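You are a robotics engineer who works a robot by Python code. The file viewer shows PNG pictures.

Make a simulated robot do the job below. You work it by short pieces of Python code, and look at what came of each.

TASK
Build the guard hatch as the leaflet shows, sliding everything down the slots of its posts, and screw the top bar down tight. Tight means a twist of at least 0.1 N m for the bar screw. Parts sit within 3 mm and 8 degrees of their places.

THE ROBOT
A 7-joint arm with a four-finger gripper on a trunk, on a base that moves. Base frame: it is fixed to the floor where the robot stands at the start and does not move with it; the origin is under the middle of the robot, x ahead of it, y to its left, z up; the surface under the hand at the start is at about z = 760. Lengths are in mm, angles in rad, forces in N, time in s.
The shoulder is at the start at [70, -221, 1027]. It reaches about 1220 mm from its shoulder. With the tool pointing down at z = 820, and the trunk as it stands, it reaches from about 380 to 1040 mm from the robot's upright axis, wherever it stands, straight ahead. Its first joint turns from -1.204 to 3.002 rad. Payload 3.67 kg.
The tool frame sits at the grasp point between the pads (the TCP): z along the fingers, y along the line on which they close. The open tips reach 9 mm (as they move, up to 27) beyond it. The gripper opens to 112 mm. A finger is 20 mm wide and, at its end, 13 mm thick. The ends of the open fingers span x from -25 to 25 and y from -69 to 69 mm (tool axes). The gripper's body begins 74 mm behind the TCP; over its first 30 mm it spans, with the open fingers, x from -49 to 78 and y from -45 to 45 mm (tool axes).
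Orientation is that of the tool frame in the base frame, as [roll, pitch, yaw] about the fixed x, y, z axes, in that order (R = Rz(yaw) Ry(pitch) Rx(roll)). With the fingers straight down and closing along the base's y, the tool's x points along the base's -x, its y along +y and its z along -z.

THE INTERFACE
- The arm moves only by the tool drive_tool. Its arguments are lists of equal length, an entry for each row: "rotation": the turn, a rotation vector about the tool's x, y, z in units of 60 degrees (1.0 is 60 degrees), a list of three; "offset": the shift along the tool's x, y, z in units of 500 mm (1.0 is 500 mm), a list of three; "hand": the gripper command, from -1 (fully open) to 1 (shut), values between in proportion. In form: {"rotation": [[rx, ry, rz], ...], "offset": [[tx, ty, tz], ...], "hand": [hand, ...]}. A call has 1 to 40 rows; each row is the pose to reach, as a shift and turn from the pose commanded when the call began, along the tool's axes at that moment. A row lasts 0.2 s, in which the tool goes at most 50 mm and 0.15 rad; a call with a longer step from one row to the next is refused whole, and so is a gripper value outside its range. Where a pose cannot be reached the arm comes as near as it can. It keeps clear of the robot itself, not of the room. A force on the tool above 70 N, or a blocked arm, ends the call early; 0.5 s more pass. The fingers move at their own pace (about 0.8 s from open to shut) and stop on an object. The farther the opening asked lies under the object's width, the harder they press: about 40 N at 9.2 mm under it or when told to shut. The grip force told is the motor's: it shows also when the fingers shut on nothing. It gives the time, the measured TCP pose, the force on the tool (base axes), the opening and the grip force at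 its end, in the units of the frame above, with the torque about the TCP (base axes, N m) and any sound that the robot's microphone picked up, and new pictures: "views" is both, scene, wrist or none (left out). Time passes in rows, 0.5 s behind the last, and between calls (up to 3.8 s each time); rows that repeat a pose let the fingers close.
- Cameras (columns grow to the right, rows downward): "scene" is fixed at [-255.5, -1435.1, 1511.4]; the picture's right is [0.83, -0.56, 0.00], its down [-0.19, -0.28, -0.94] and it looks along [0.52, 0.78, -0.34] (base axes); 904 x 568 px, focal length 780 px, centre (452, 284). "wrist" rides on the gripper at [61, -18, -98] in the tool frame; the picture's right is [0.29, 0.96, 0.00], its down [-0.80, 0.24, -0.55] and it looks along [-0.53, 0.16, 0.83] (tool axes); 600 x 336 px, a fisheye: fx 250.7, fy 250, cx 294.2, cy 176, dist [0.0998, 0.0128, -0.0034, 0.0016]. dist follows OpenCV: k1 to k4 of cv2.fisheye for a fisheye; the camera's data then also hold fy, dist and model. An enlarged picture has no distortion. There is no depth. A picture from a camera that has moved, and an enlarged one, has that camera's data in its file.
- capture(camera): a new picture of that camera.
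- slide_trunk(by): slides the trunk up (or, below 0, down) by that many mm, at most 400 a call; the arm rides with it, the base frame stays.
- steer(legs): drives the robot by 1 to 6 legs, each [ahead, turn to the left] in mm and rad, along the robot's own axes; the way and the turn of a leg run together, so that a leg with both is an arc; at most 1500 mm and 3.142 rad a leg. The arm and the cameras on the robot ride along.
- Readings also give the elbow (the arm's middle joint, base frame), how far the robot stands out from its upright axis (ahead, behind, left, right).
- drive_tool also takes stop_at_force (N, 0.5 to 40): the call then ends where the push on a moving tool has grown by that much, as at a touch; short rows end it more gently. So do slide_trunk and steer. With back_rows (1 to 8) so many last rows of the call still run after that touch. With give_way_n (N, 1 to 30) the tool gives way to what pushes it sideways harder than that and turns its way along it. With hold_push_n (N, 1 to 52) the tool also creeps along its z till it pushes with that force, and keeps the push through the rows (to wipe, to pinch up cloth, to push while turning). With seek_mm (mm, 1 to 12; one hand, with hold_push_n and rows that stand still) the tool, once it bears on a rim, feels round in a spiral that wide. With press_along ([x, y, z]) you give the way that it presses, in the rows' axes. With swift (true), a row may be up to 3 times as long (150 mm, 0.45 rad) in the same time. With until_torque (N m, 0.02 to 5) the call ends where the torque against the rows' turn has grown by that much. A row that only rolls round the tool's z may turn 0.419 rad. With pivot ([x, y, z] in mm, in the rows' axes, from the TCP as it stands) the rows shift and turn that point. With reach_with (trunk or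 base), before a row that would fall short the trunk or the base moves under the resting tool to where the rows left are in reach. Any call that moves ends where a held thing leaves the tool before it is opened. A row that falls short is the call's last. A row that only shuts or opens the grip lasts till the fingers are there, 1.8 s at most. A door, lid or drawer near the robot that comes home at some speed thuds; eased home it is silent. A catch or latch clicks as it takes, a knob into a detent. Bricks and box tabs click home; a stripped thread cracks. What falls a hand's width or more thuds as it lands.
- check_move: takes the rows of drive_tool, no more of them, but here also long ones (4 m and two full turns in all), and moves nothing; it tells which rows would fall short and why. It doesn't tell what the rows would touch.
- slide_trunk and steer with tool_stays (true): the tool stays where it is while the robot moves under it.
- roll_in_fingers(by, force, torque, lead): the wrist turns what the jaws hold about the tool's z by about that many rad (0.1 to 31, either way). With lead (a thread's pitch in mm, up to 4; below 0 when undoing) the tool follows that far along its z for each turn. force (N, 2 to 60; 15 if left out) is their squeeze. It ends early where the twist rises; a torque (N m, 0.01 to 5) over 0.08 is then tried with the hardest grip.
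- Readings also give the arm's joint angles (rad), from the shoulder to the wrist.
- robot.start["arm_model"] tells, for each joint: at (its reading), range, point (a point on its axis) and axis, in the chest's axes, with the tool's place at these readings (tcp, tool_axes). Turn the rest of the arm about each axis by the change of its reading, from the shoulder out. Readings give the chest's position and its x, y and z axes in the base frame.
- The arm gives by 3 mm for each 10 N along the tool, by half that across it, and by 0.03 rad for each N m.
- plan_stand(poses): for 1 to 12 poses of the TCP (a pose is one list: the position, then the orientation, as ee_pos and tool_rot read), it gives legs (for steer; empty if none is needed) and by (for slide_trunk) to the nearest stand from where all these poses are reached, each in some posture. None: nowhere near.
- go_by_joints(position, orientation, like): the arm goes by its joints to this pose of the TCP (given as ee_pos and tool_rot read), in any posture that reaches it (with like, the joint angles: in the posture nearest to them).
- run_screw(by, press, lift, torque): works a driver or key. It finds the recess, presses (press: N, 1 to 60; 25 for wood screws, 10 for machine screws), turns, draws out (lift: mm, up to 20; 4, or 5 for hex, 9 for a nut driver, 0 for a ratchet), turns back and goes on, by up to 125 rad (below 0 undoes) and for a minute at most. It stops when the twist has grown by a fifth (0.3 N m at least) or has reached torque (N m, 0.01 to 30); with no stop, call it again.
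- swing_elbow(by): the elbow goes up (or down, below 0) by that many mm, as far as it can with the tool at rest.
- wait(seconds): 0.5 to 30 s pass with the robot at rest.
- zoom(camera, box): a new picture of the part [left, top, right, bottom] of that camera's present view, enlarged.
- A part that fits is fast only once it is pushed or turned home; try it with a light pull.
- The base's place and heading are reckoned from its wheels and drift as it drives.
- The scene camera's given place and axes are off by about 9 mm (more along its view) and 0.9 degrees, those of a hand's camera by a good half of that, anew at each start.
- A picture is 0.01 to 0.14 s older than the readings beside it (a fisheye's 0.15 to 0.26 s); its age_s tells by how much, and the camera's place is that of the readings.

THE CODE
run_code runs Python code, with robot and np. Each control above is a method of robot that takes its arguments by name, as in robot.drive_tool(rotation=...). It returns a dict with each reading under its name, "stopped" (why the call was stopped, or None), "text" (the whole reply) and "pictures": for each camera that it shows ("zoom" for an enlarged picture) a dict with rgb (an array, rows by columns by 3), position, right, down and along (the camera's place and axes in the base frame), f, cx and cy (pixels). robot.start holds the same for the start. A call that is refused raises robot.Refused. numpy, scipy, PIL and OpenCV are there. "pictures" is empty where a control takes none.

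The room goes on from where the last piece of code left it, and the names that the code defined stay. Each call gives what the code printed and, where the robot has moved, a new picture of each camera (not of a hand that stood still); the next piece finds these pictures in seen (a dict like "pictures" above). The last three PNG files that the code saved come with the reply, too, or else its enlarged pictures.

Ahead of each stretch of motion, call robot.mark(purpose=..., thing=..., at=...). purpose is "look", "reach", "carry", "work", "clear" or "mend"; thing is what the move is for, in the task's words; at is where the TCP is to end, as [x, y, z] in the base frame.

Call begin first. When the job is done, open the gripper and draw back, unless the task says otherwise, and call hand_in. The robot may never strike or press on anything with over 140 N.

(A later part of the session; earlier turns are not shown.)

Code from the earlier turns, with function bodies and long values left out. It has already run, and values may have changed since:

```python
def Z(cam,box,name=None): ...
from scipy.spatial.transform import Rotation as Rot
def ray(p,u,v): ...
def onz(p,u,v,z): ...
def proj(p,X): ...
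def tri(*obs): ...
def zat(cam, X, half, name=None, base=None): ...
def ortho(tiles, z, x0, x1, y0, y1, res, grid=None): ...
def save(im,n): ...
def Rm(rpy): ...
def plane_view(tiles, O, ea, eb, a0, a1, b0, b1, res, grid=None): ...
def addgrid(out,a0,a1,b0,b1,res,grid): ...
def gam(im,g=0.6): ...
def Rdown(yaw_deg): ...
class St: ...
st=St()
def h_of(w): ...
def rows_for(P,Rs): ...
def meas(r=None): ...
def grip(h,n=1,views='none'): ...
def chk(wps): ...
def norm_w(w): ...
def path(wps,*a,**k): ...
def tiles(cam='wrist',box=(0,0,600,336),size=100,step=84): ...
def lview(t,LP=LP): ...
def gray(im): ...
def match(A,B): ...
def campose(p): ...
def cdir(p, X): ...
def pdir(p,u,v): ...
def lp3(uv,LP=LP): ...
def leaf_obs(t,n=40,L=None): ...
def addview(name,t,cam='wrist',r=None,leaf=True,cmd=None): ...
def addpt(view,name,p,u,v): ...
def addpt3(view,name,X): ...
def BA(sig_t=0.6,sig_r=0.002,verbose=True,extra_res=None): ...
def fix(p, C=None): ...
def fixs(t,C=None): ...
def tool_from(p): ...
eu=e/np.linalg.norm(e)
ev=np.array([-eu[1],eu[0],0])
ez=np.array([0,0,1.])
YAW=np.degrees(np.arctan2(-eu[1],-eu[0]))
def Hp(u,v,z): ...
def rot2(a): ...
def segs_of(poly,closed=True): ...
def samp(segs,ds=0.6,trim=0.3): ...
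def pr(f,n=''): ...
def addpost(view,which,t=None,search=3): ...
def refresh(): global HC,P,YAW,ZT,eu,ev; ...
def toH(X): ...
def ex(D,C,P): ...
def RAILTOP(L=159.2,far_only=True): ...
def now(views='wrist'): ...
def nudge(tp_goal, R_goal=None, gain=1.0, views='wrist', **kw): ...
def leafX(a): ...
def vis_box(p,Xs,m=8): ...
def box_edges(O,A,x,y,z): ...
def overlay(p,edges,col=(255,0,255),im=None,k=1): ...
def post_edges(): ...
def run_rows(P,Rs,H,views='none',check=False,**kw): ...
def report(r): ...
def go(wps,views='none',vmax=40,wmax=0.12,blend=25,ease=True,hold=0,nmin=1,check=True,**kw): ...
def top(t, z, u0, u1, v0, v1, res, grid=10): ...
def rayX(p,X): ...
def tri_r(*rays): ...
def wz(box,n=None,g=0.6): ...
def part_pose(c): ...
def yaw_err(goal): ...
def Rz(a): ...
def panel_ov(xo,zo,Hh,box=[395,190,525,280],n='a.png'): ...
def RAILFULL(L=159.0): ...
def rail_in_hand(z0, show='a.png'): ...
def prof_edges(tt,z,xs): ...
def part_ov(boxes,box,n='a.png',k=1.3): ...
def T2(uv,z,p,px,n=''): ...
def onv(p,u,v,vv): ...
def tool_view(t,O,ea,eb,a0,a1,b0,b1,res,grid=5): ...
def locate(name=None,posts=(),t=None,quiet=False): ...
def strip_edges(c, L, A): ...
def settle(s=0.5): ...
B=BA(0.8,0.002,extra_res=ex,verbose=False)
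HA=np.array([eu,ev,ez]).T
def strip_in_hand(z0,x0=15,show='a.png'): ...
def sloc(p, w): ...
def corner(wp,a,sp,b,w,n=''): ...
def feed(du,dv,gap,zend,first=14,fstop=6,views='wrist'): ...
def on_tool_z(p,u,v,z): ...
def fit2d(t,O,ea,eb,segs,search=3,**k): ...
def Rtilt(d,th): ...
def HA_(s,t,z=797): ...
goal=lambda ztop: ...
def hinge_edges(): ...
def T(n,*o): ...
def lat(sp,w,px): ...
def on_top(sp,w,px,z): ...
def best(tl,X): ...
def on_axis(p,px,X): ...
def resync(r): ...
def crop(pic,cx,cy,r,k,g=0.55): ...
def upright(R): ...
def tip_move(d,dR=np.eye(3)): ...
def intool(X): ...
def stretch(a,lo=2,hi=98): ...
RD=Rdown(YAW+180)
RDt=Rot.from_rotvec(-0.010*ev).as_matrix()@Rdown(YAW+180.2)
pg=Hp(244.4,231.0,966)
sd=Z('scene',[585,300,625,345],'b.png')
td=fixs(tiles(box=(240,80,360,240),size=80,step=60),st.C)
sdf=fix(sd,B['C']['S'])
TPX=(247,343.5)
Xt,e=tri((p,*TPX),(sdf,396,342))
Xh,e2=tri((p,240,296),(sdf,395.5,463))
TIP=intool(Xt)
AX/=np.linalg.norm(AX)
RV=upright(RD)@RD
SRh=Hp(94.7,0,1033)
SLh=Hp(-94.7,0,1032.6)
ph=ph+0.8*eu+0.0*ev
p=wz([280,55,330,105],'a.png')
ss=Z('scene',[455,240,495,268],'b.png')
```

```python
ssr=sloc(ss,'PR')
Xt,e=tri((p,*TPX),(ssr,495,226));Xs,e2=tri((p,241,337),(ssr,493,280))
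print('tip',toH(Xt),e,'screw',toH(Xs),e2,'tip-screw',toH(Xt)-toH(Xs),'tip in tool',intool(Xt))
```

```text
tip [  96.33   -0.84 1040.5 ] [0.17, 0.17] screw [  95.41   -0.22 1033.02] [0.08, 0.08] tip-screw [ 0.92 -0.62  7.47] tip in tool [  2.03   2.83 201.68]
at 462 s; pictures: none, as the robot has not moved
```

```python
robot.mark(purpose='work',thing='right bar screw',at=list(st.p-16*ez))
pre=(st.p.copy(),st.R.copy(),meas())
r=robot.run_screw(by=60.0,press=12,lift=6,torque=0.4)
m=resync(r)
print('moved',toH(m[0])-toH(pre[2][0]),'rot',Rot.from_matrix(m[1]@pre[2][1].T).as_rotvec())
ss=Z('scene',[455,240,495,268],'b.png')
p=wz([280,55,330,105],'a.png')
```

```text
clock: 538.0
ee_pos: [624.3, -220.7, 1201.7]
tool_rot: [-3.109, 0.023, -1.387]
ft_force: [-1.0, 0.4, -4.2]
moment: [0.05, 0.05, 0.09]
width: 42.3
grasp_force: 39.9
joint angles: [2.761, 0.696, 0.785, 1.812, -0.75, -1.513, -1.007]
elbow: [245.4, -535.1, 1401.8]
trunk travel left (down, up): [-476.0, 364.0]
robot x, y, heading: [2.1, -2.3, -0.002]
stands out: [675.0, 280.0, 300.0, 634.0]
chest position: [0.6, -0.2, 1028.5]
chest axes: [[1.0, 0.0, -0.0004], [0.0, 1.0, 0.0005], [0.0004, -0.0005, 1.0]]
turned: 0.0
moved [  2.37  -1.54 -41.5 ] rot [ 0.01 -0.01  0.01]
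at 538 s; pictures: scene, wrist, b.png, a.png
```

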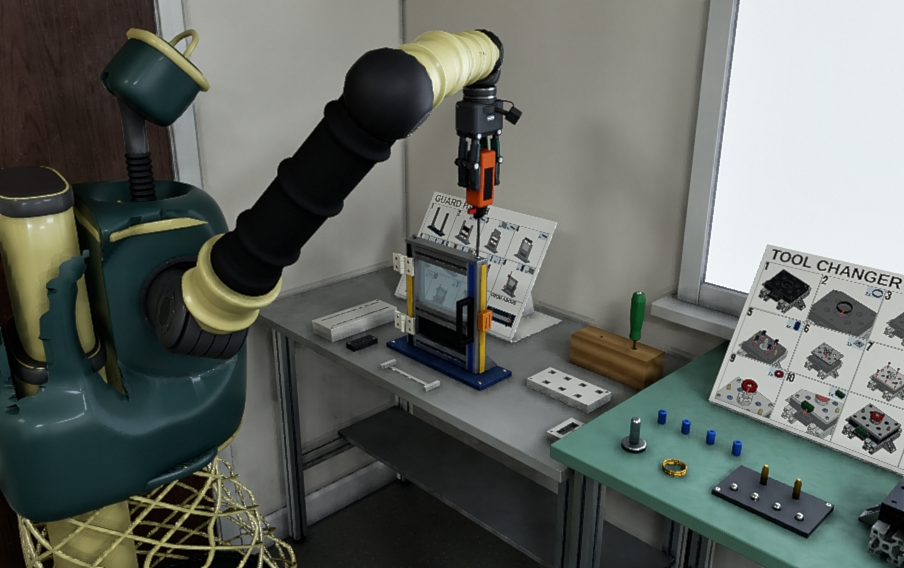

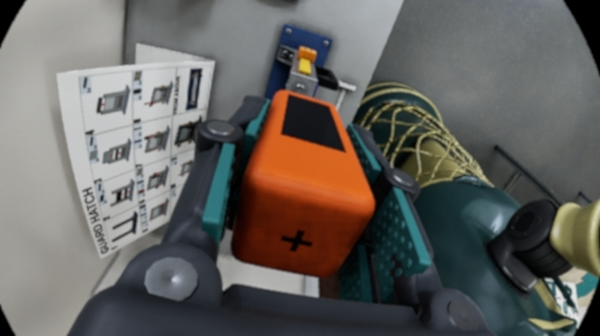

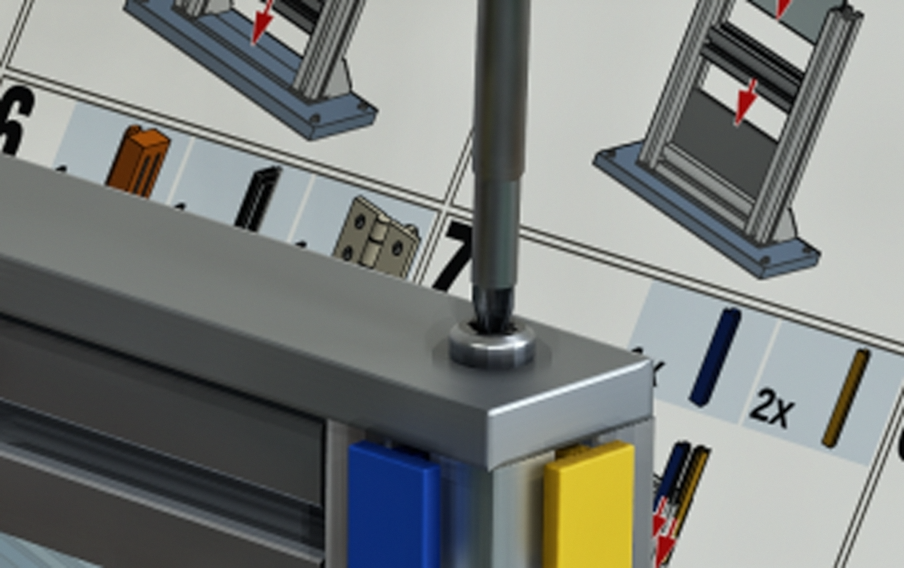

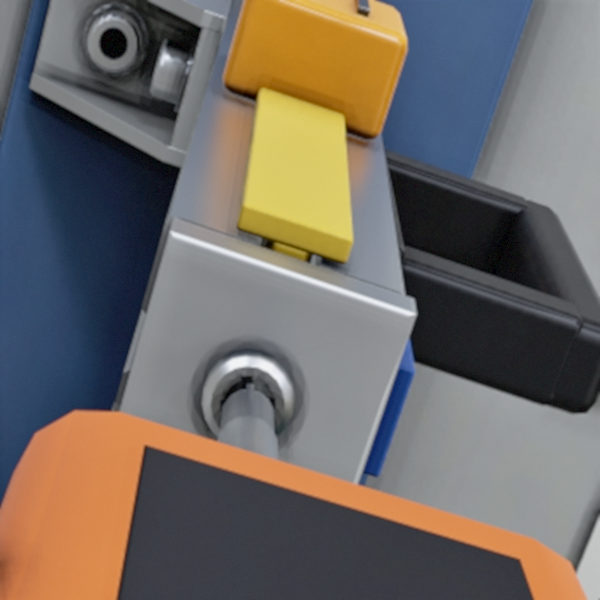

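```python
st.p,st.R=meas(r)[0].copy(),meas(r)[1].copy();st.hand=1
robot.mark(purpose='work',thing='right bar screw, confirm tight',at=list(st.p))
r=robot.drive_tool(rotation=[[0,0,0]]*5,offset=[[0,0,0]]*5,hand=[1]*5,hold_push_n=12,views='none')
st.last=r;print(r['text'])
ss=Z('scene',[455,240,495,268],'b.png')
```

```text
clock: 539.2
ee_pos: [623.8, -220.5, 1201.3]
tool_rot: [-3.106, 0.021, -1.388]
ft_force: [0.0, -0.6, 9.0]
mean force: [-0.67, -0.45, 7.71]
moment: [0.03, 0.08, 0.22]
width: 42.3
grasp_force: 40.1
joint angles: [2.763, 0.696, 0.782, 1.813, -0.754, -1.51, -1.005]
elbow: [248.1, -535.3, 1406.2]
joints allow a turn about the tool's z of: [4.189, -2.269]
trunk travel left (down, up): [-476.0, 364.0]
robot x, y, heading: [2.1, -2.3, -0.002]
stands out: [674.0, 280.0, 300.0, 634.0]
chest position: [0.1, 0.0, 1028.5]
chest axes: [[1.0, 0.0, 0.0003], [0.0, 1.0, 0.0003], [-0.0003, -0.0003, 1.0]]
at 539 s; pictures: scene, wrist, b.png
```

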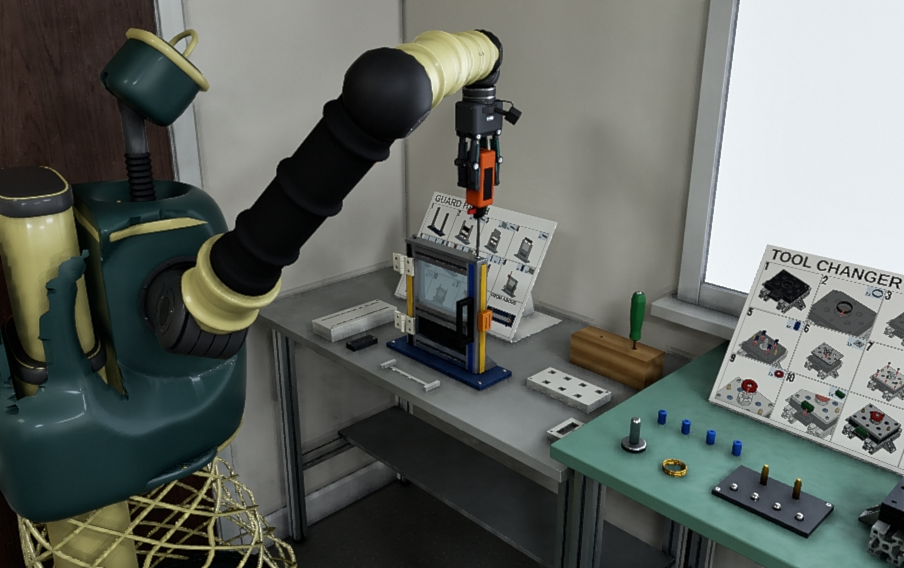

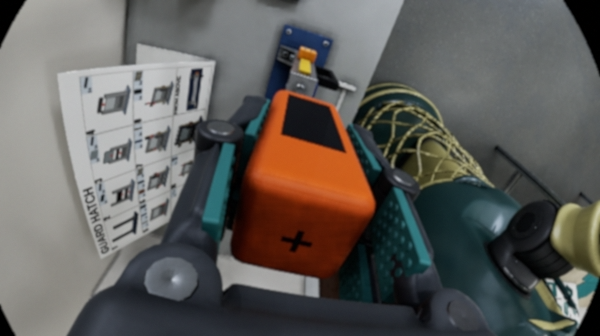

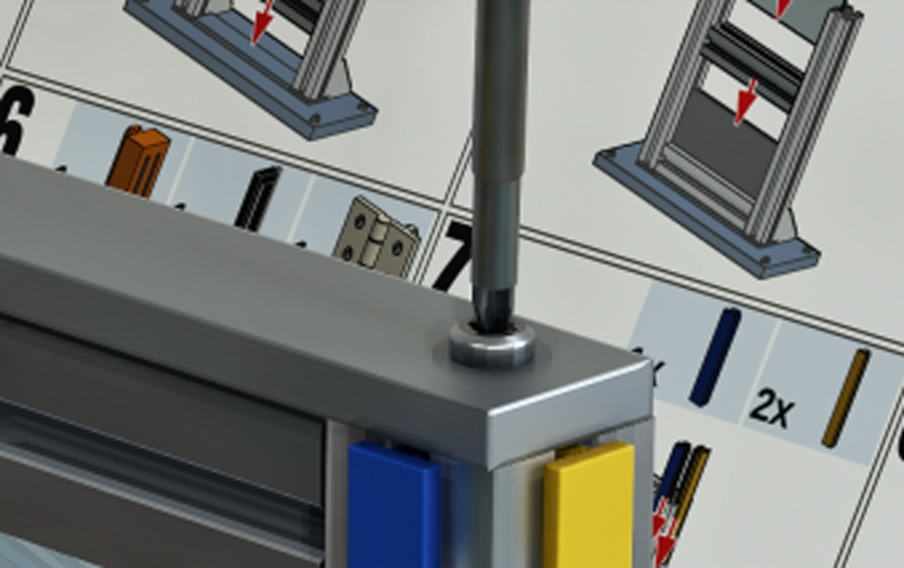

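```python
st.last=dict(r);st.last['pictures']={'wrist':seen['wrist']}
t=locate('SD2')
p=wz([280,55,330,105],'a.png')
ssr=sloc(ss,'PR')
# shoulder of the bit (8 mm above the tip)
Xsh,e=tri((p,247,415),(ssr,494,283));print('shoulder',toH(Xsh),e,intool(Xsh))
ztop=intool(Xsh)[2]+8-220.4;print('top z in tool',ztop)
td=fixs(tiles(box=(230,90,380,290),size=80,step=60),st.C)
save(gam(plane_view(td,st.tp+st.tR[:,2]*ztop,st.tR[:,0],st.tR[:,1],-25,50,-25,25,0.1,5),0.8),'c.png')
print(HA.T@st.tR)
```

```text
leaflet matches 551 rms px [0.34 0.37]
vision tool(H) [  97.91   -3.77 1200.3 ] | camdata [  97.87   -3.9  1200.09] | ee [  94.97   -3.61 1201.3 ] | cmd [  95.26   -3.16 1201.7 ] | rot vs cmd [ 4.32 -2.07  7.05] rot corr [-0.3  -0.99  8.21] rms 0.45
shoulder [  95.69   -0.22 1032.67] [0.15, 0.15] [  1.34   2.6  167.66]
top z in tool -44.74075799003538
[[ 1.    0.01 -0.02]
 [ 0.02 -1.    0.04]
 [-0.02 -0.04 -1.  ]]
at 544 s; pictures: a.png, c.png
```

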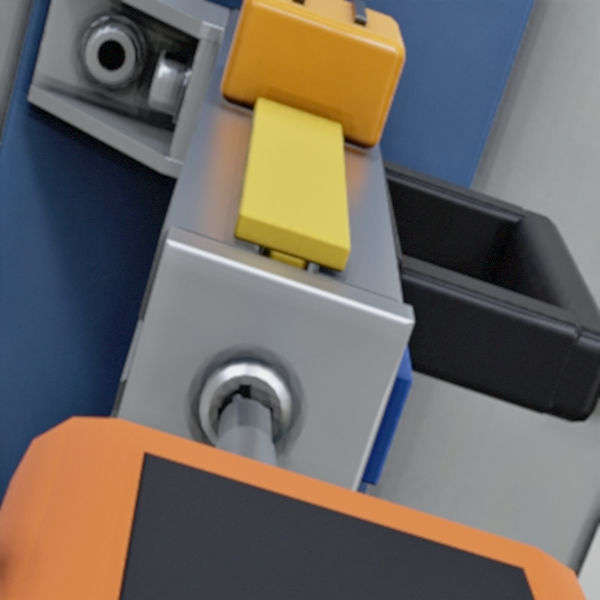

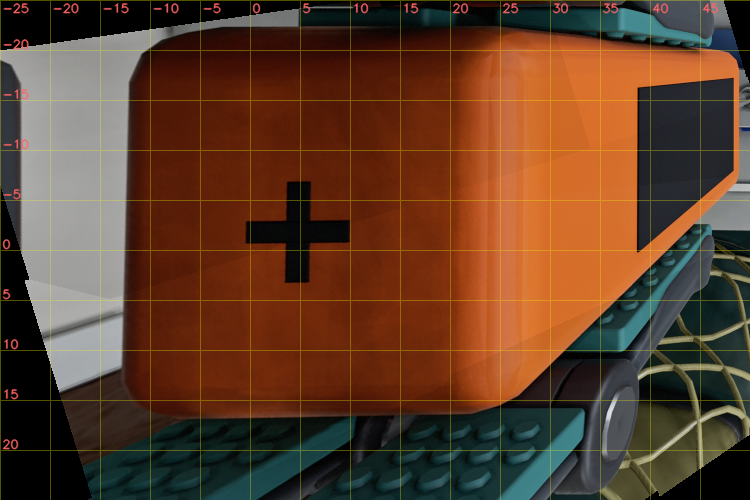

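```python
TIP=np.array([1.2,2.8,175.5]);AX=np.array([1.34,2.6,167.66])-np.array([4.8,-1.8,-44.7]);AX/=np.linalg.norm(AX)
m=meas(r);st.p=m[0]+3.6*m[1][:,2];st.R=m[1].copy()
ax=st.R@AX
RV=upright(st.R)@st.R
off=toH(st.tp)-toH(m[0]);print('vision-ee',off)
ph=Hp(-94.7,0,1032.6+6.5)-RV@TIP-1.2*eu
robot.mark(purpose='reach',thing='left bar screw',at=list(ph))
p1=st.p-36*ax
r=go([(st.p-14*ax,st.R,1),(p1,st.R,1),(ph+16*ez,RV,1),(ph,RV,1)],vmax=32,blend=10,hold=2,views='both')
t=locate('SE1')
p=wz([280,55,330,105],'a.png')
ss=Z('scene',[395,222,435,250],'b.png')
sR=Z('scene',[455,240,495,268],'c.png')
```

```text
vision-ee [ 2.94 -0.16 -1.  ]
t=546.8 | pos [ 593.1  -28.8 1214.9] H [-99.14  -0.36] err [0.81 0.5  0.32] rot [-5.1  2.2 -3. ] F(uvz) [-0.1  0.1 -3.2] M(uvz) [-0.06  0.02 -0.01] w 42.3 g 40.1
   q [2.731, 0.403, 0.915, 1.775, -0.59, -1.436, -0.82] elbow [284.8, -396.7, 1468.9] chest z 1028.4 
leaflet matches 1427 rms px [0.36 0.37]
vision tool(H) [ -97.54   -0.44 1213.58] | camdata [ -98.51    0.83 1213.27] | ee [ -99.14   -0.36 1214.9 ] | cmd [ -99.95   -0.87 1214.58] | rot vs cmd [-5.43  1.84 -3.43] rot corr [-0.71 -0.87 -0.11] rms 0.27
at 547 s; pictures: scene, wrist, a.png, b.png, c.png
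```

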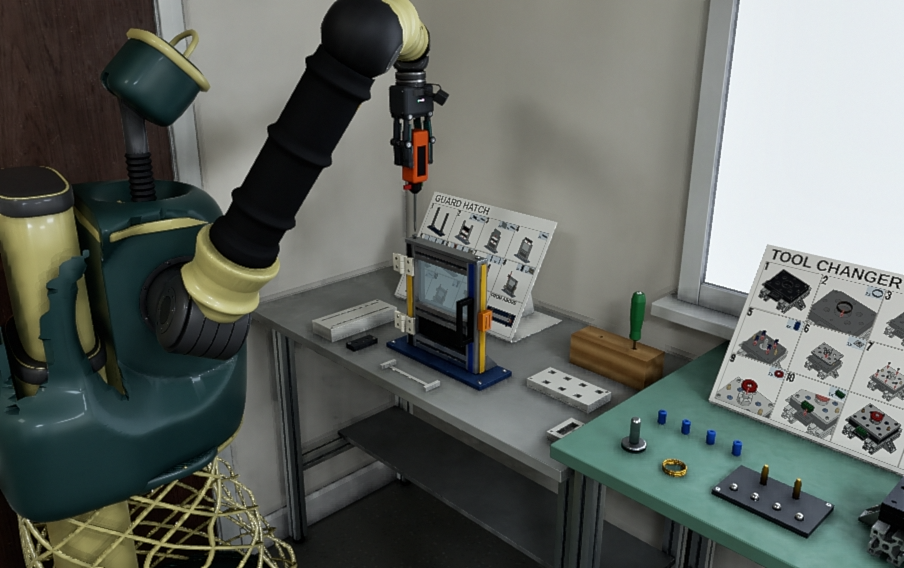

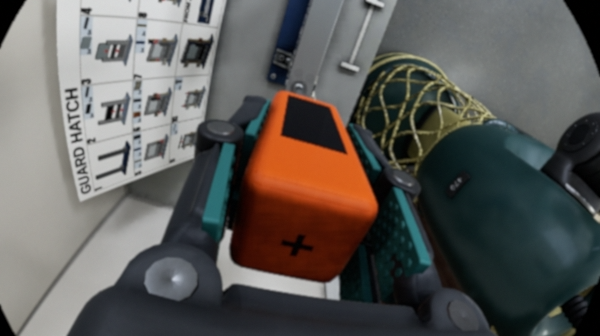

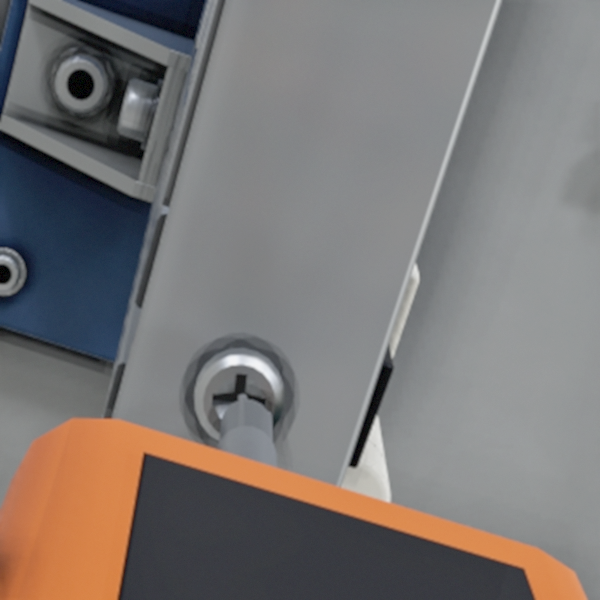

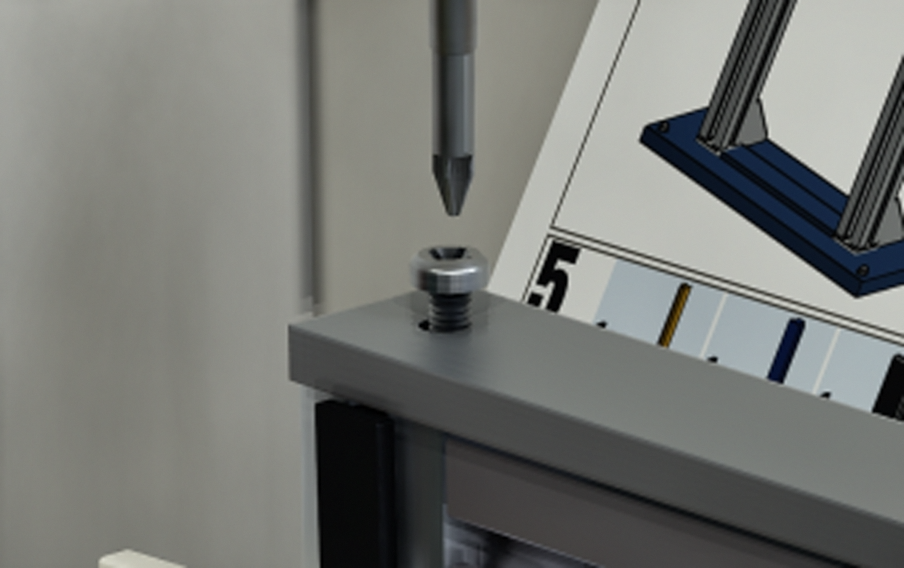

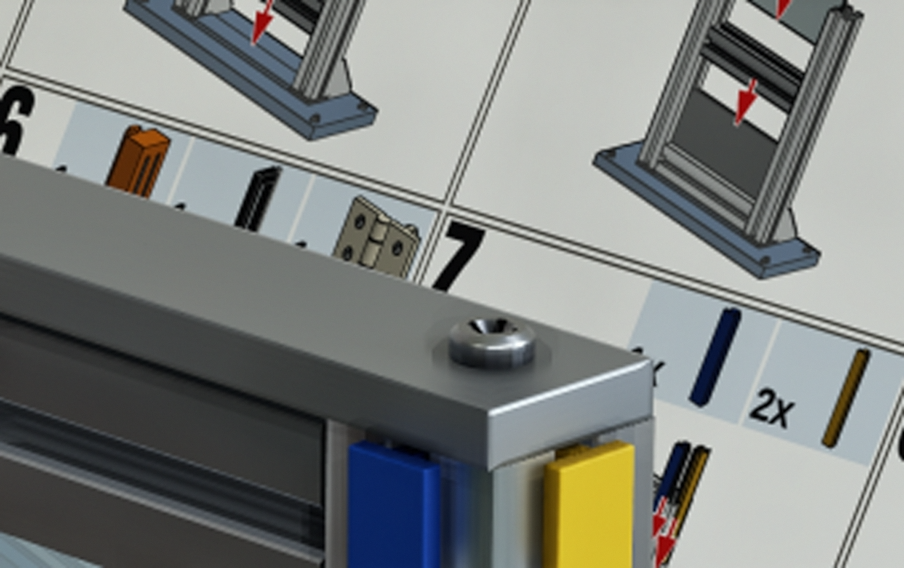

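```python
ssl=sloc(ss,'PL')
Xt,e=tri((p,247,408),(ssl,454,214));Xs,e2=tri((p,240,397),(ssl,449,256))
d=toH(Xt)-toH(Xs);print('tip',toH(Xt),e,'screw',toH(Xs),e2,'tip-screw',d,'tip in tool',intool(Xt))
p_=st.p-0.8*(d[0]*eu+d[1]*ev)
robot.mark(purpose='work',thing='left bar screw',at=list(p_-15*ez))
r=go([p_-2*ez,p_-11*ez],vmax=1.8,ease=False,blend=0.1,stop_at_force=3.5,views='both')
now();st.C=campose(fix(st.last['pictures']['wrist']))
p=wz([280,55,330,105],'a.png')
ss=Z('scene',[395,222,435,250],'b.png')
```

```text
tip [ -93.99   -0.2  1038.76] [0.6, 0.6] screw [ -94.74    0.18 1032.46] [0.05, 0.05] tip-screw [ 0.75 -0.37  6.3 ] tip in tool [  1.03   2.45 174.83]
t=548.7 | pos [ 592.9  -27.2 1206.9] H [-100.75   -0.28] err [-0.2   0.29  0.  ] rot [-10.1   3.2  -5.1] F(uvz) [-1.4 -0.7 -2.2] M(uvz) [-0.12  0.16  0.02] w 42.3 g 39.9
   q [2.726, 0.401, 0.909, 1.785, -0.592, -1.424, -0.817] elbow [288.5, -399.3, 1469.8] chest z 1028.3 ["stopped in row 7: the force on the tool changed by as much as was asked; the commanded pose now lies on the row's line, as far along as the tool got"]
tool(H) [ -98.6     1.03 1205.37] err vs cmd (uvz) [ 1.96  1.6  -1.53] rot err uvz mrad [-8.94  3.09 -5.17]
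at 549 s; pictures: scene, wrist, a.png, b.png
```

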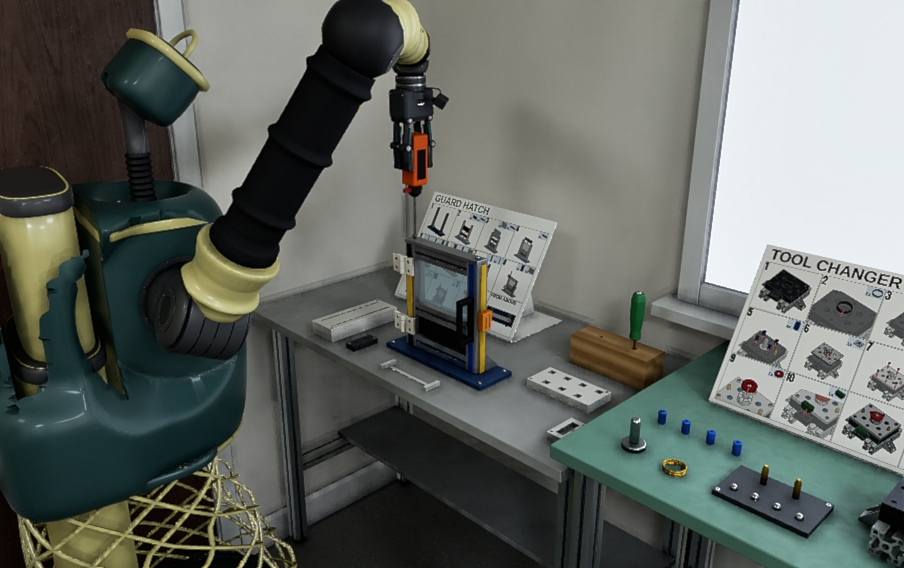

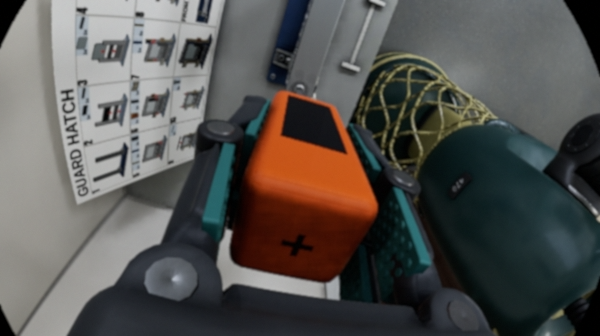

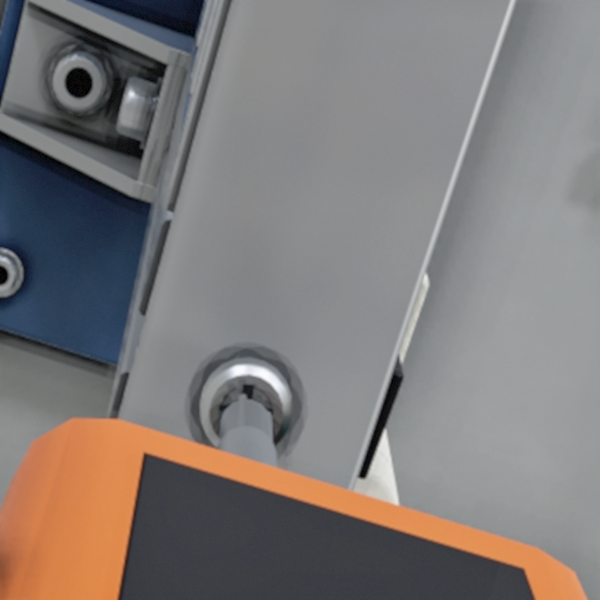

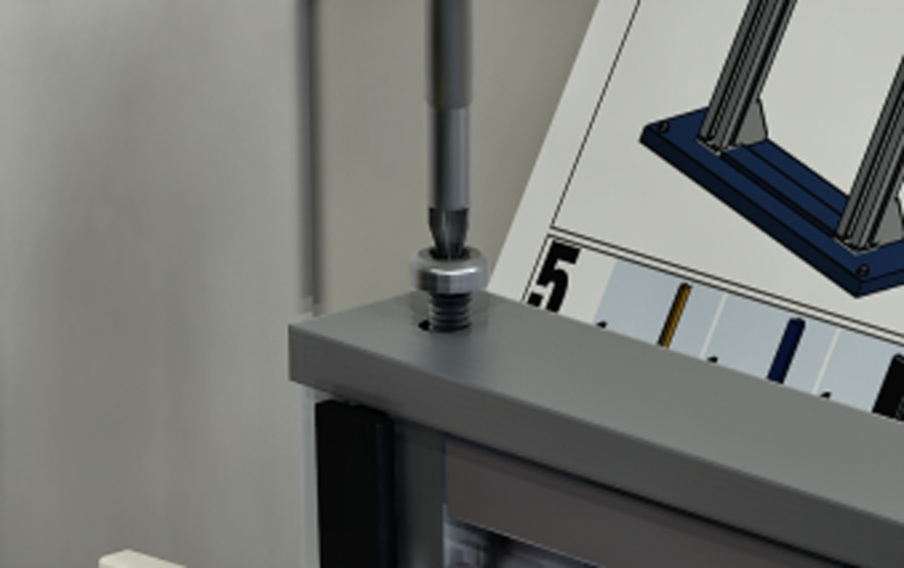

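```python
z0=meas()[0][2];log=[];stall=0
for i in range(8):
    n=10 if stall==0 else 3
    r=robot.drive_tool(rotation=[[0,0,0]]*n,offset=[[0,0,0]]*n,hand=[1]*n,hold_push_n=12,views='none')
    st.last=r;dz=z0-r['ee_pos'][2]
    print(r['clock'],'sunk %.1f'%dz,'F',r['ft_force'],'M',r['moment'],r['stopped'],r.get('sound'))
    if r['stopped']: break
    stall=stall+1 if r['moment'][2]>0.15 else 0
    if stall>=2: break
ss=Z('scene',[395,222,435,250],'b.png')
# take the press off
r=robot.drive_tool(rotation=[[0,0,0]]*2,offset=[[0,0,-2/500],[0,0,-3.6/500]],hand=[1]*2,views='wrist')
st.last=r;print(r['clock'],r['ee_pos'],r['ft_force'],r['moment'])
```

```text
551.0 sunk 2.4 F [-1.8, 0.5, 6.5] M [0.02, 0.29, -0.02] None None
553.3 sunk 5.2 F [-1.6, 1.9, 8.0] M [0.15, 0.33, 0.01] None None
555.6 sunk 6.3 F [-1.5, -0.3, 9.2] M [0.1, 0.22, -0.03] None None
557.8 sunk 8.0 F [1.4, -5.7, 50.8] M [-0.91, -0.16, 1.48] None None
558.8 sunk 8.5 F [-2.5, 0.3, 8.9] M [-0.3, 0.69, 0.06] None None
561.3 sunk 10.3 F [-0.8, 1.1, 6.5] M [0.03, 0.2, 0.39] None None
562.1 sunk 10.9 F [-3.0, 0.6, 11.1] M [-0.05, 0.54, 0.05] None None
564.4 sunk 11.0 F [-3.5, -0.4, 12.3] M [-0.08, 0.37, 0.01] None None
565.5 [594.0, -27.5, 1196.0] [-0.6, 0.4, -2.3] [0.21, 0.12, 0.12]
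at 566 s; pictures: scene, wrist, b.png
```

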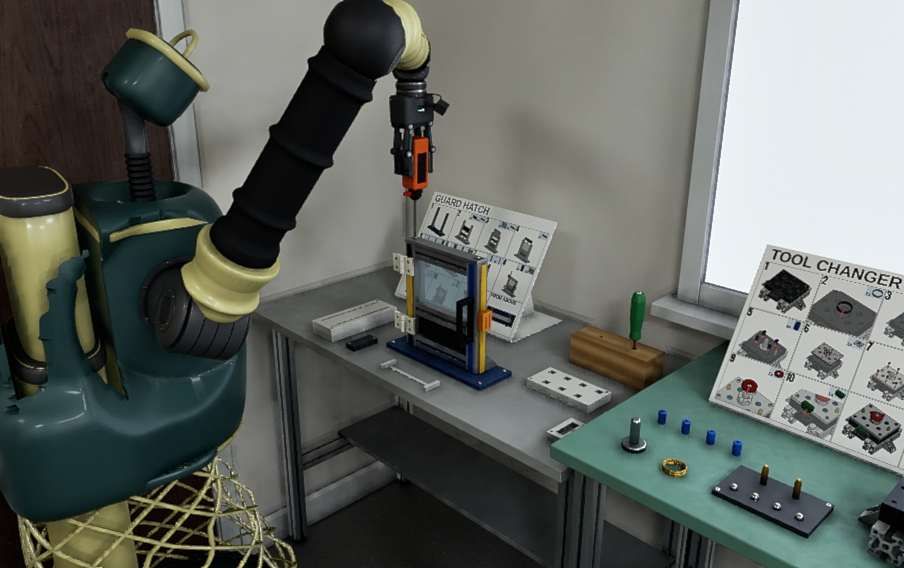

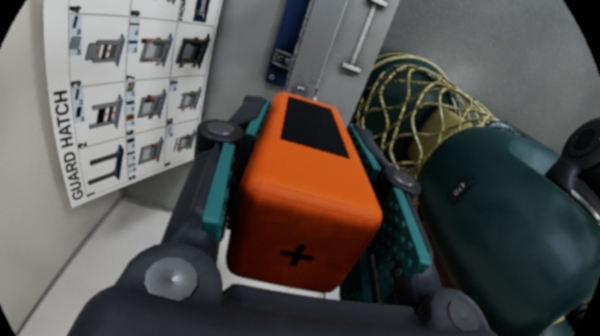

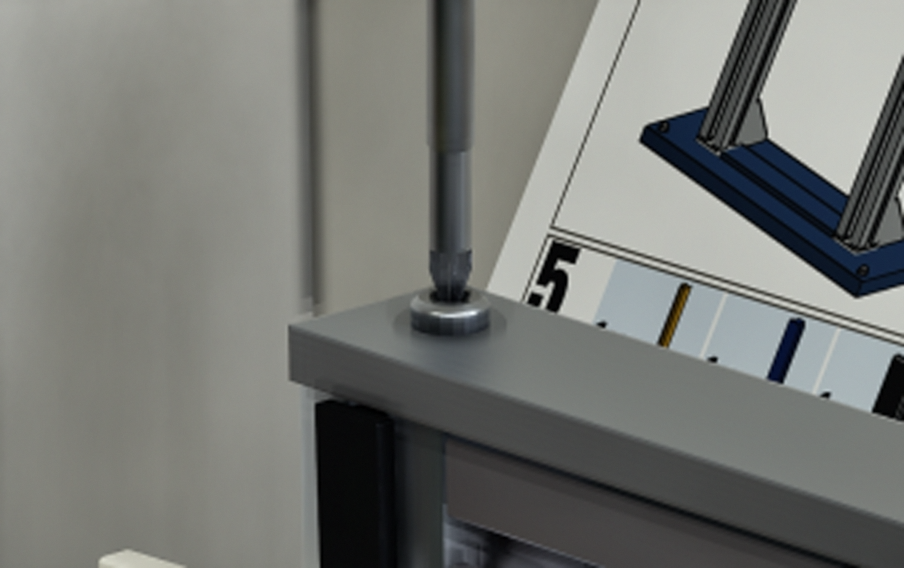

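```python
ks={}
for _,_,d in st.log:
    for k,v in d.items(): ks.setdefault(k,[]).append(v)
print([(k,len(v)) for k,v in ks.items()]);print({k:v for k,v in ks.items() if 'sound' in k or 'heard' in k})
print(r['text'])
t=locate('SE2')
p=wz([280,55,330,105],'a.png')
ss=Z('scene',[395,222,435,250],'b.png')
```

```text
[('stopped', 176), ('text', 176), ('clock', 176), ('ee_pos', 176), ('tool_rot', 176), ('ft_force', 176), ('moment', 176), ('width', 176), ('grasp_force', 176), ('joint angles', 176), ('elbow', 176), ("joints allow a turn about the tool's z of", 176), ('trunk travel left (down, up)', 176), ('robot x, y, heading', 176), ('stands out', 176), ('chest position', 176), ('chest axes', 176), ('mean force', 75), ('stopped in row 3', 1), ('stopped in row 11', 1), ('stopped in row 9', 4), ('stopped in row 6', 3), ('stopped in row 20', 1), ('heard', 4), ('stopped in row 10', 2), ('stopped in row 5', 2), ('stopped in row 7', 2), ('stopped in row 4', 1)]
{'heard': ['thud', 'thud', 'thud', 'thud']}
clock: 565.5
ee_pos: [594.0, -27.5, 1196.0]
tool_rot: [-3.129, -0.01, -1.383]
ft_force: [-0.6, 0.4, -2.3]
moment: [0.21, 0.12, 0.12]
width: 42.3
grasp_force: 40.3
joint angles: [2.721, 0.403, 0.901, 1.803, -0.599, -1.401, -0.82]
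elbow: [289.5, -398.2, 1466.0]
joints allow a turn about the tool's z of: [4.189, -2.618]
trunk travel left (down, up): [-476.0, 364.0]
robot x, y, heading: [2.1, -2.3, -0.002]
stands out: [650.0, 280.0, 300.0, 490.0]
chest position: [-0.6, -1.2, 1028.9]
chest axes: [[1.0, 0.0, 0.0001], [0.0, 1.0, 0.0003], [-0.0001, -0.0003, 1.0]]
leaflet matches 1474 rms px [0.35 0.38]
vision tool(H) [ -97.66    1.28 1193.7 ] | camdata [ -97.91    0.82 1194.44] | ee [-100.27    0.75 1196.  ] | cmd [-100.55   -0.57 1206.9 ] | rot vs cmd [-11.87   4.25   2.26] rot corr [-5.2  -0.73 -1.03] rms 0.36
at 566 s; pictures: a.png, b.png
```

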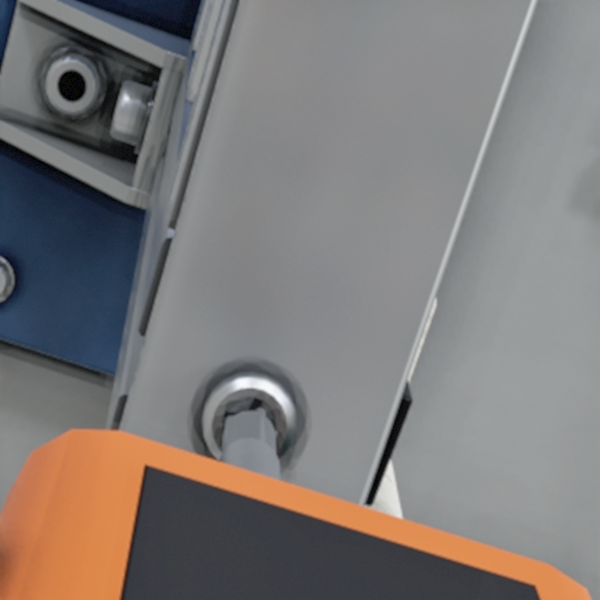

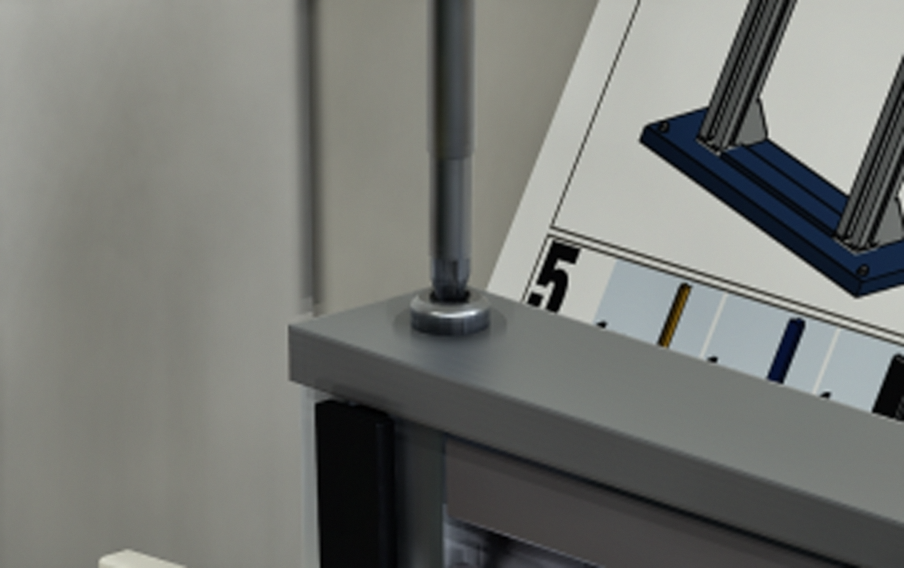

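```python
robot.mark(purpose='work',thing='left bar screw, confirm tight',at=list(meas()[0]))
n=7;ang=[0.015*(i+1)/(np.pi/3) for i in range(n)]
y0=st.last['tool_rot'][2]
r=robot.drive_tool(rotation=[[0,0,a] for a in ang],offset=[[0,0,0]]*n,hand=[1]*n,hold_push_n=5,until_torque=0.12,views='none')
st.last=r;print(r['text']);print('turned',y0-r['tool_rot'][2])
ss=Z('scene',[395,222,435,250],'b.png')
```

```text
clock: 568.2
ee_pos: [593.6, -27.6, 1196.0]
tool_rot: [-3.125, -0.01, -1.488]
ft_force: [-1.2, 1.3, 4.2]
moment: [0.2, 0.15, 0.17]
width: 42.3
grasp_force: 39.5
joint angles: [2.742, 0.387, 0.874, 1.806, -0.579, -1.386, -0.735]
elbow: [282.8, -391.9, 1471.0]
joints allow a turn about the tool's z of: [4.014, -2.618]
trunk travel left (down, up): [-476.0, 364.0]
robot x, y, heading: [2.1, -2.3, -0.002]
stands out: [649.0, 280.0, 300.0, 483.0]
chest position: [-0.7, -1.3, 1029.0]
chest axes: [[1.0, 0.0, 0.0002], [0.0, 1.0, 0.0005], [-0.0002, -0.0005, 1.0]]
turned 0.10499999999999998
at 568 s; pictures: scene, wrist, b.png
```

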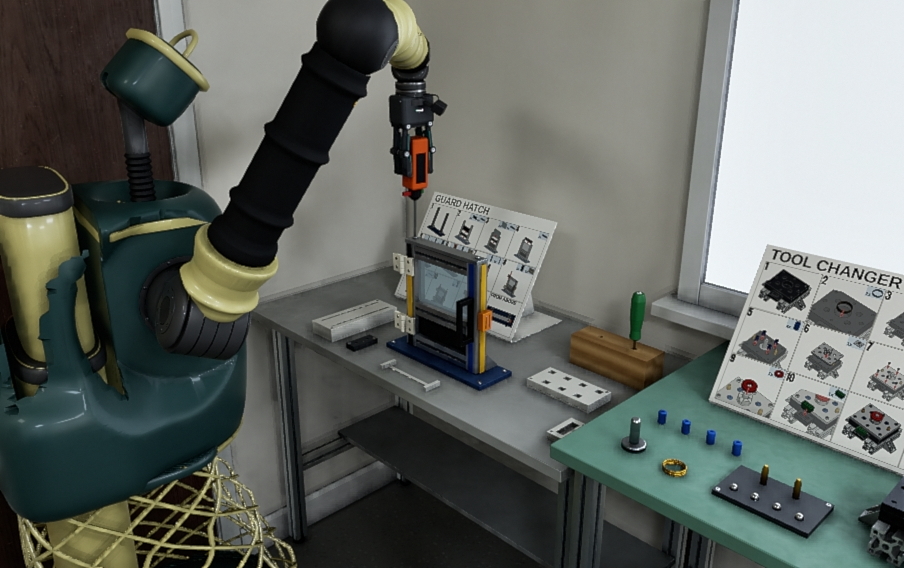

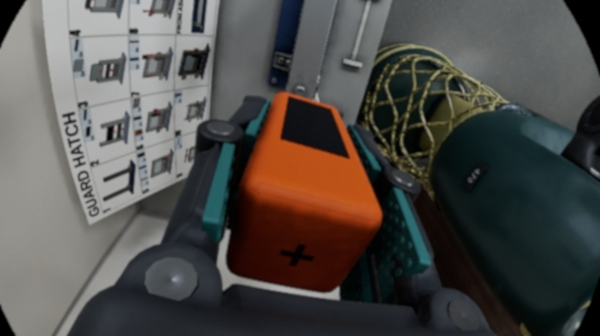

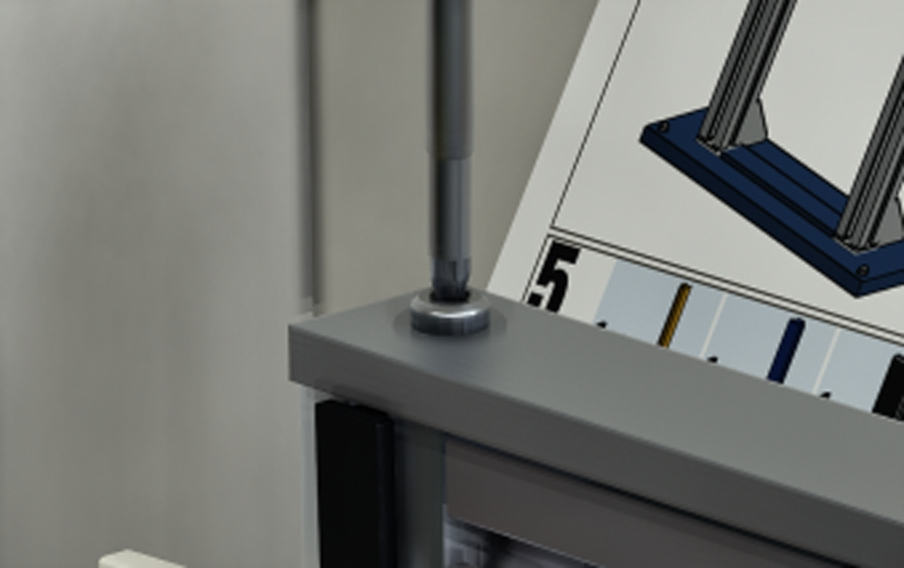

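```python
m=meas(r);st.p=m[0]+2.0*m[1][:,2];st.R=m[1].copy();st.hand=1
TIP=np.array([0.6,3.0,171.0])
RV=upright(RD)@RD
ph=Hp(247.6,229.8,828.3+10)-RV@TIP-1.5*eu
robot.mark(purpose='carry',thing='electric screwdriver back to its block',at=list(ph-74*ez))
r=go([(st.p+40*ez,st.R,1),(Hp(60,120,1235),RV,1),(ph+110*ez-25*eu-15*ev,RV,1),(ph+30*ez,RV,1),(ph,RV,1)],vmax=40,blend=22,hold=2,views='both')
now();st.C=campose(fix(st.last['pictures']['wrist']))
sd=Z('scene',[585,310,625,345],'b.png')
p=wz([280,55,330,105],'a.png')
sL=Z('scene',[395,222,435,250],'c.png')
```

```text
t=572.1 | pos [ 881.5 -330.  1011.7] H [247.79 231.  ] err [5.08 1.74 2.41] rot [ 2.9 -0.7 -6.5] F(uvz) [-0.4  0.2 -3.5] M(uvz) [ 0.01  0.02 -0.03] w 42.3 g 40.2
   q [2.297, 0.572, 0.684, 1.312, -0.895, -1.353, -1.34] elbow [424.4, -482.8, 1302.0] chest z 1027.2 
tool(H) [ 249.34  230.43 1010.95] err vs cmd (uvz) [6.62 1.17 1.66] rot err uvz mrad [ 4.05 -1.81 -6.64]
at 572 s; pictures: scene, wrist, b.png, a.png, c.png
```

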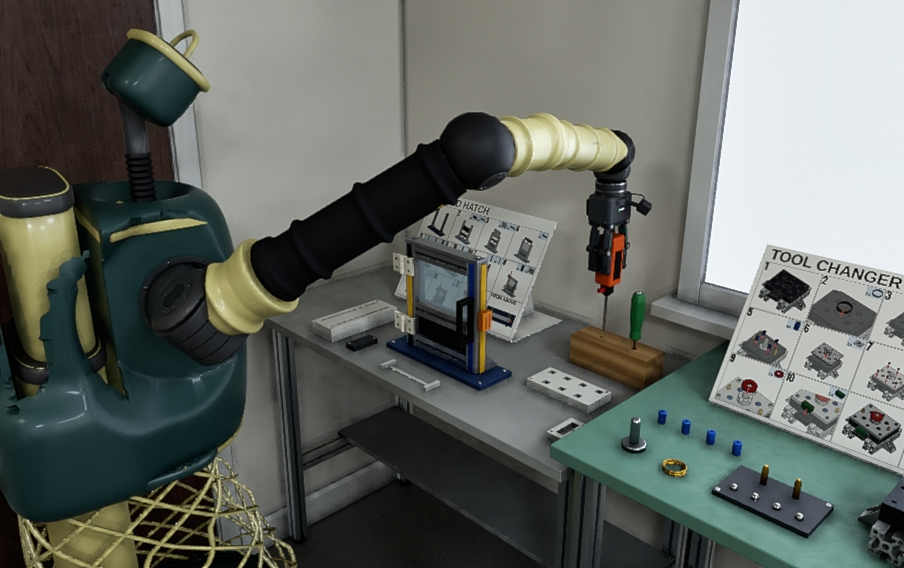

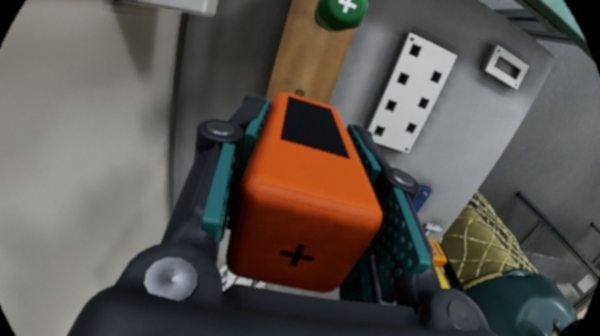

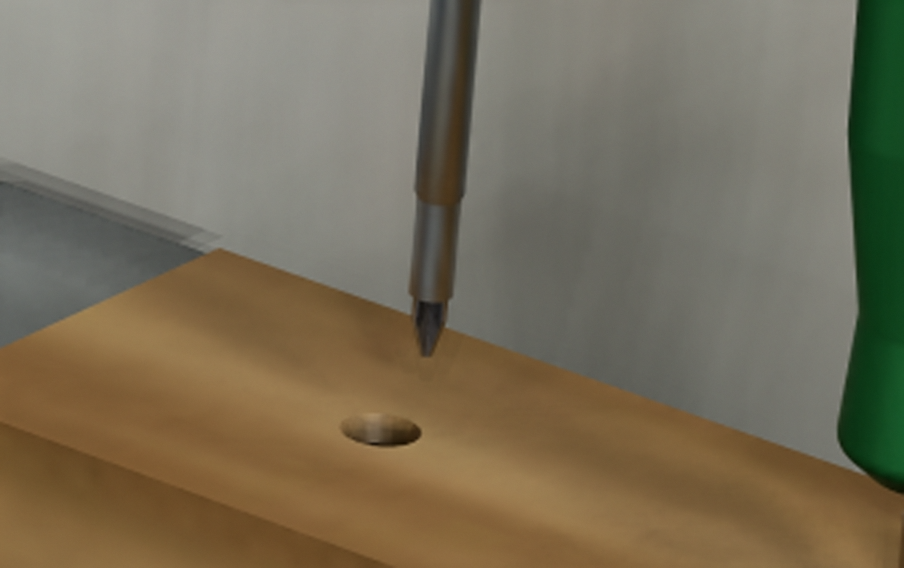

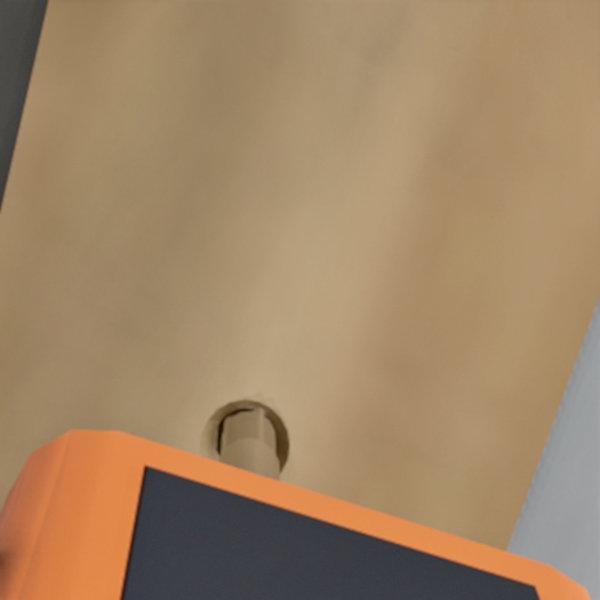

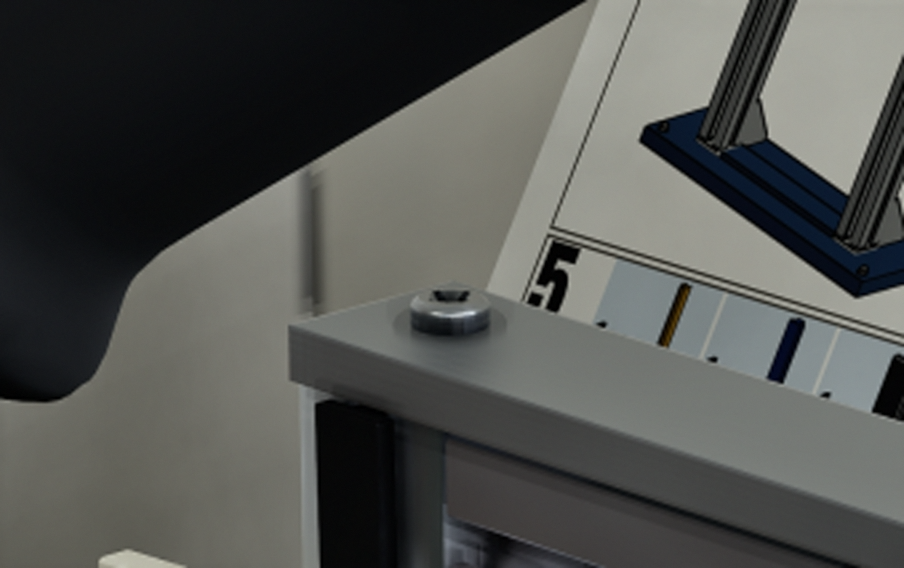

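```python
sdf=fix(sd,B['C']['S'])
Xt,e=tri((p,248,418),(sdf,426,355));Xh,e2=tri((p,245,444),(sdf,381,430))
d=toH(Xt)-toH(Xh);print('tip',toH(Xt),e,'hole',toH(Xh),e2,'rel',d,'tip in tool',intool(Xt))
assert np.hypot(d[0],d[1])<9 and d[2]>6
p_=st.p-0.92*(d[0]*eu+d[1]*ev)
depth=d[2]+64.3
r=go([p_-3*ez,p_-(d[2]+12)*ez],vmax=4.5,ease=False,blend=0.5,stop_at_force=4,views='none')
if r['stopped'] is None:
    r=go([p_-(depth-8)*ez],vmax=16)
    r=go([p_-(depth+4)*ez],vmax=3.5,ease=False,stop_at_force=3,views='both')
sd=Z('scene',[560,225,680,365],'b.png')
```

```text
tip [252.87 231.64 840.19] [0.03, 0.03] hole [247.3  230.43 827.71] [0.08, 0.08] rel [ 5.56  1.21 12.48] tip in tool [  0.43   3.   170.78]
t=574.0 | pos [ 878.6 -325.5  985.5] H [242.86 228.93] err [5.26 0.79 0.69] rot [ 4.9 -0.7 -6.5] F(uvz) [-0.6 -0.3 -3.9] M(uvz) [0.01 0.01 0.01] w 42.3 g 39.9
   q [2.285, 0.574, 0.67, 1.349, -0.904, -1.307, -1.321] elbow [429.1, -484.8, 1300.8] chest z 1027.3 
t=575.2 | pos [ 878.5 -326.3  941.2] H [243.63 228.7 ] err [6.03 0.55 0.69] rot [ 4.9 -0.7 -6.5] F(uvz) [ 0.2  0.6 -2.8] M(uvz) [ 0.02  0.02 -0.03] w 42.3 g 39.6
   q [2.244, 0.585, 0.663, 1.379, -0.932, -1.25, -1.304] elbow [436.3, -490.1, 1284.9] chest z 1028.4 
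t=576.5 | pos [ 877.6 -325.9  933.9] H [243.08 227.88] err [ 5.48 -0.26  0.  ] rot [ 6.9  1.3 -6.5] F(uvz) [-0.1  1.2 -3.3] M(uvz) [ 0.15  0.01 -0.03] w 42.3 g 39.7
   q [2.243, 0.585, 0.656, 1.386, -0.934, -1.236, -1.3] elbow [434.9, -488.6, 1280.2] chest z 1028.3 ["stopped in row 4: the force on the tool changed by as much as was asked; the commanded pose now lies on the row's line, as far along as the tool got"]
at 577 s; pictures: scene, wrist, b.png
```

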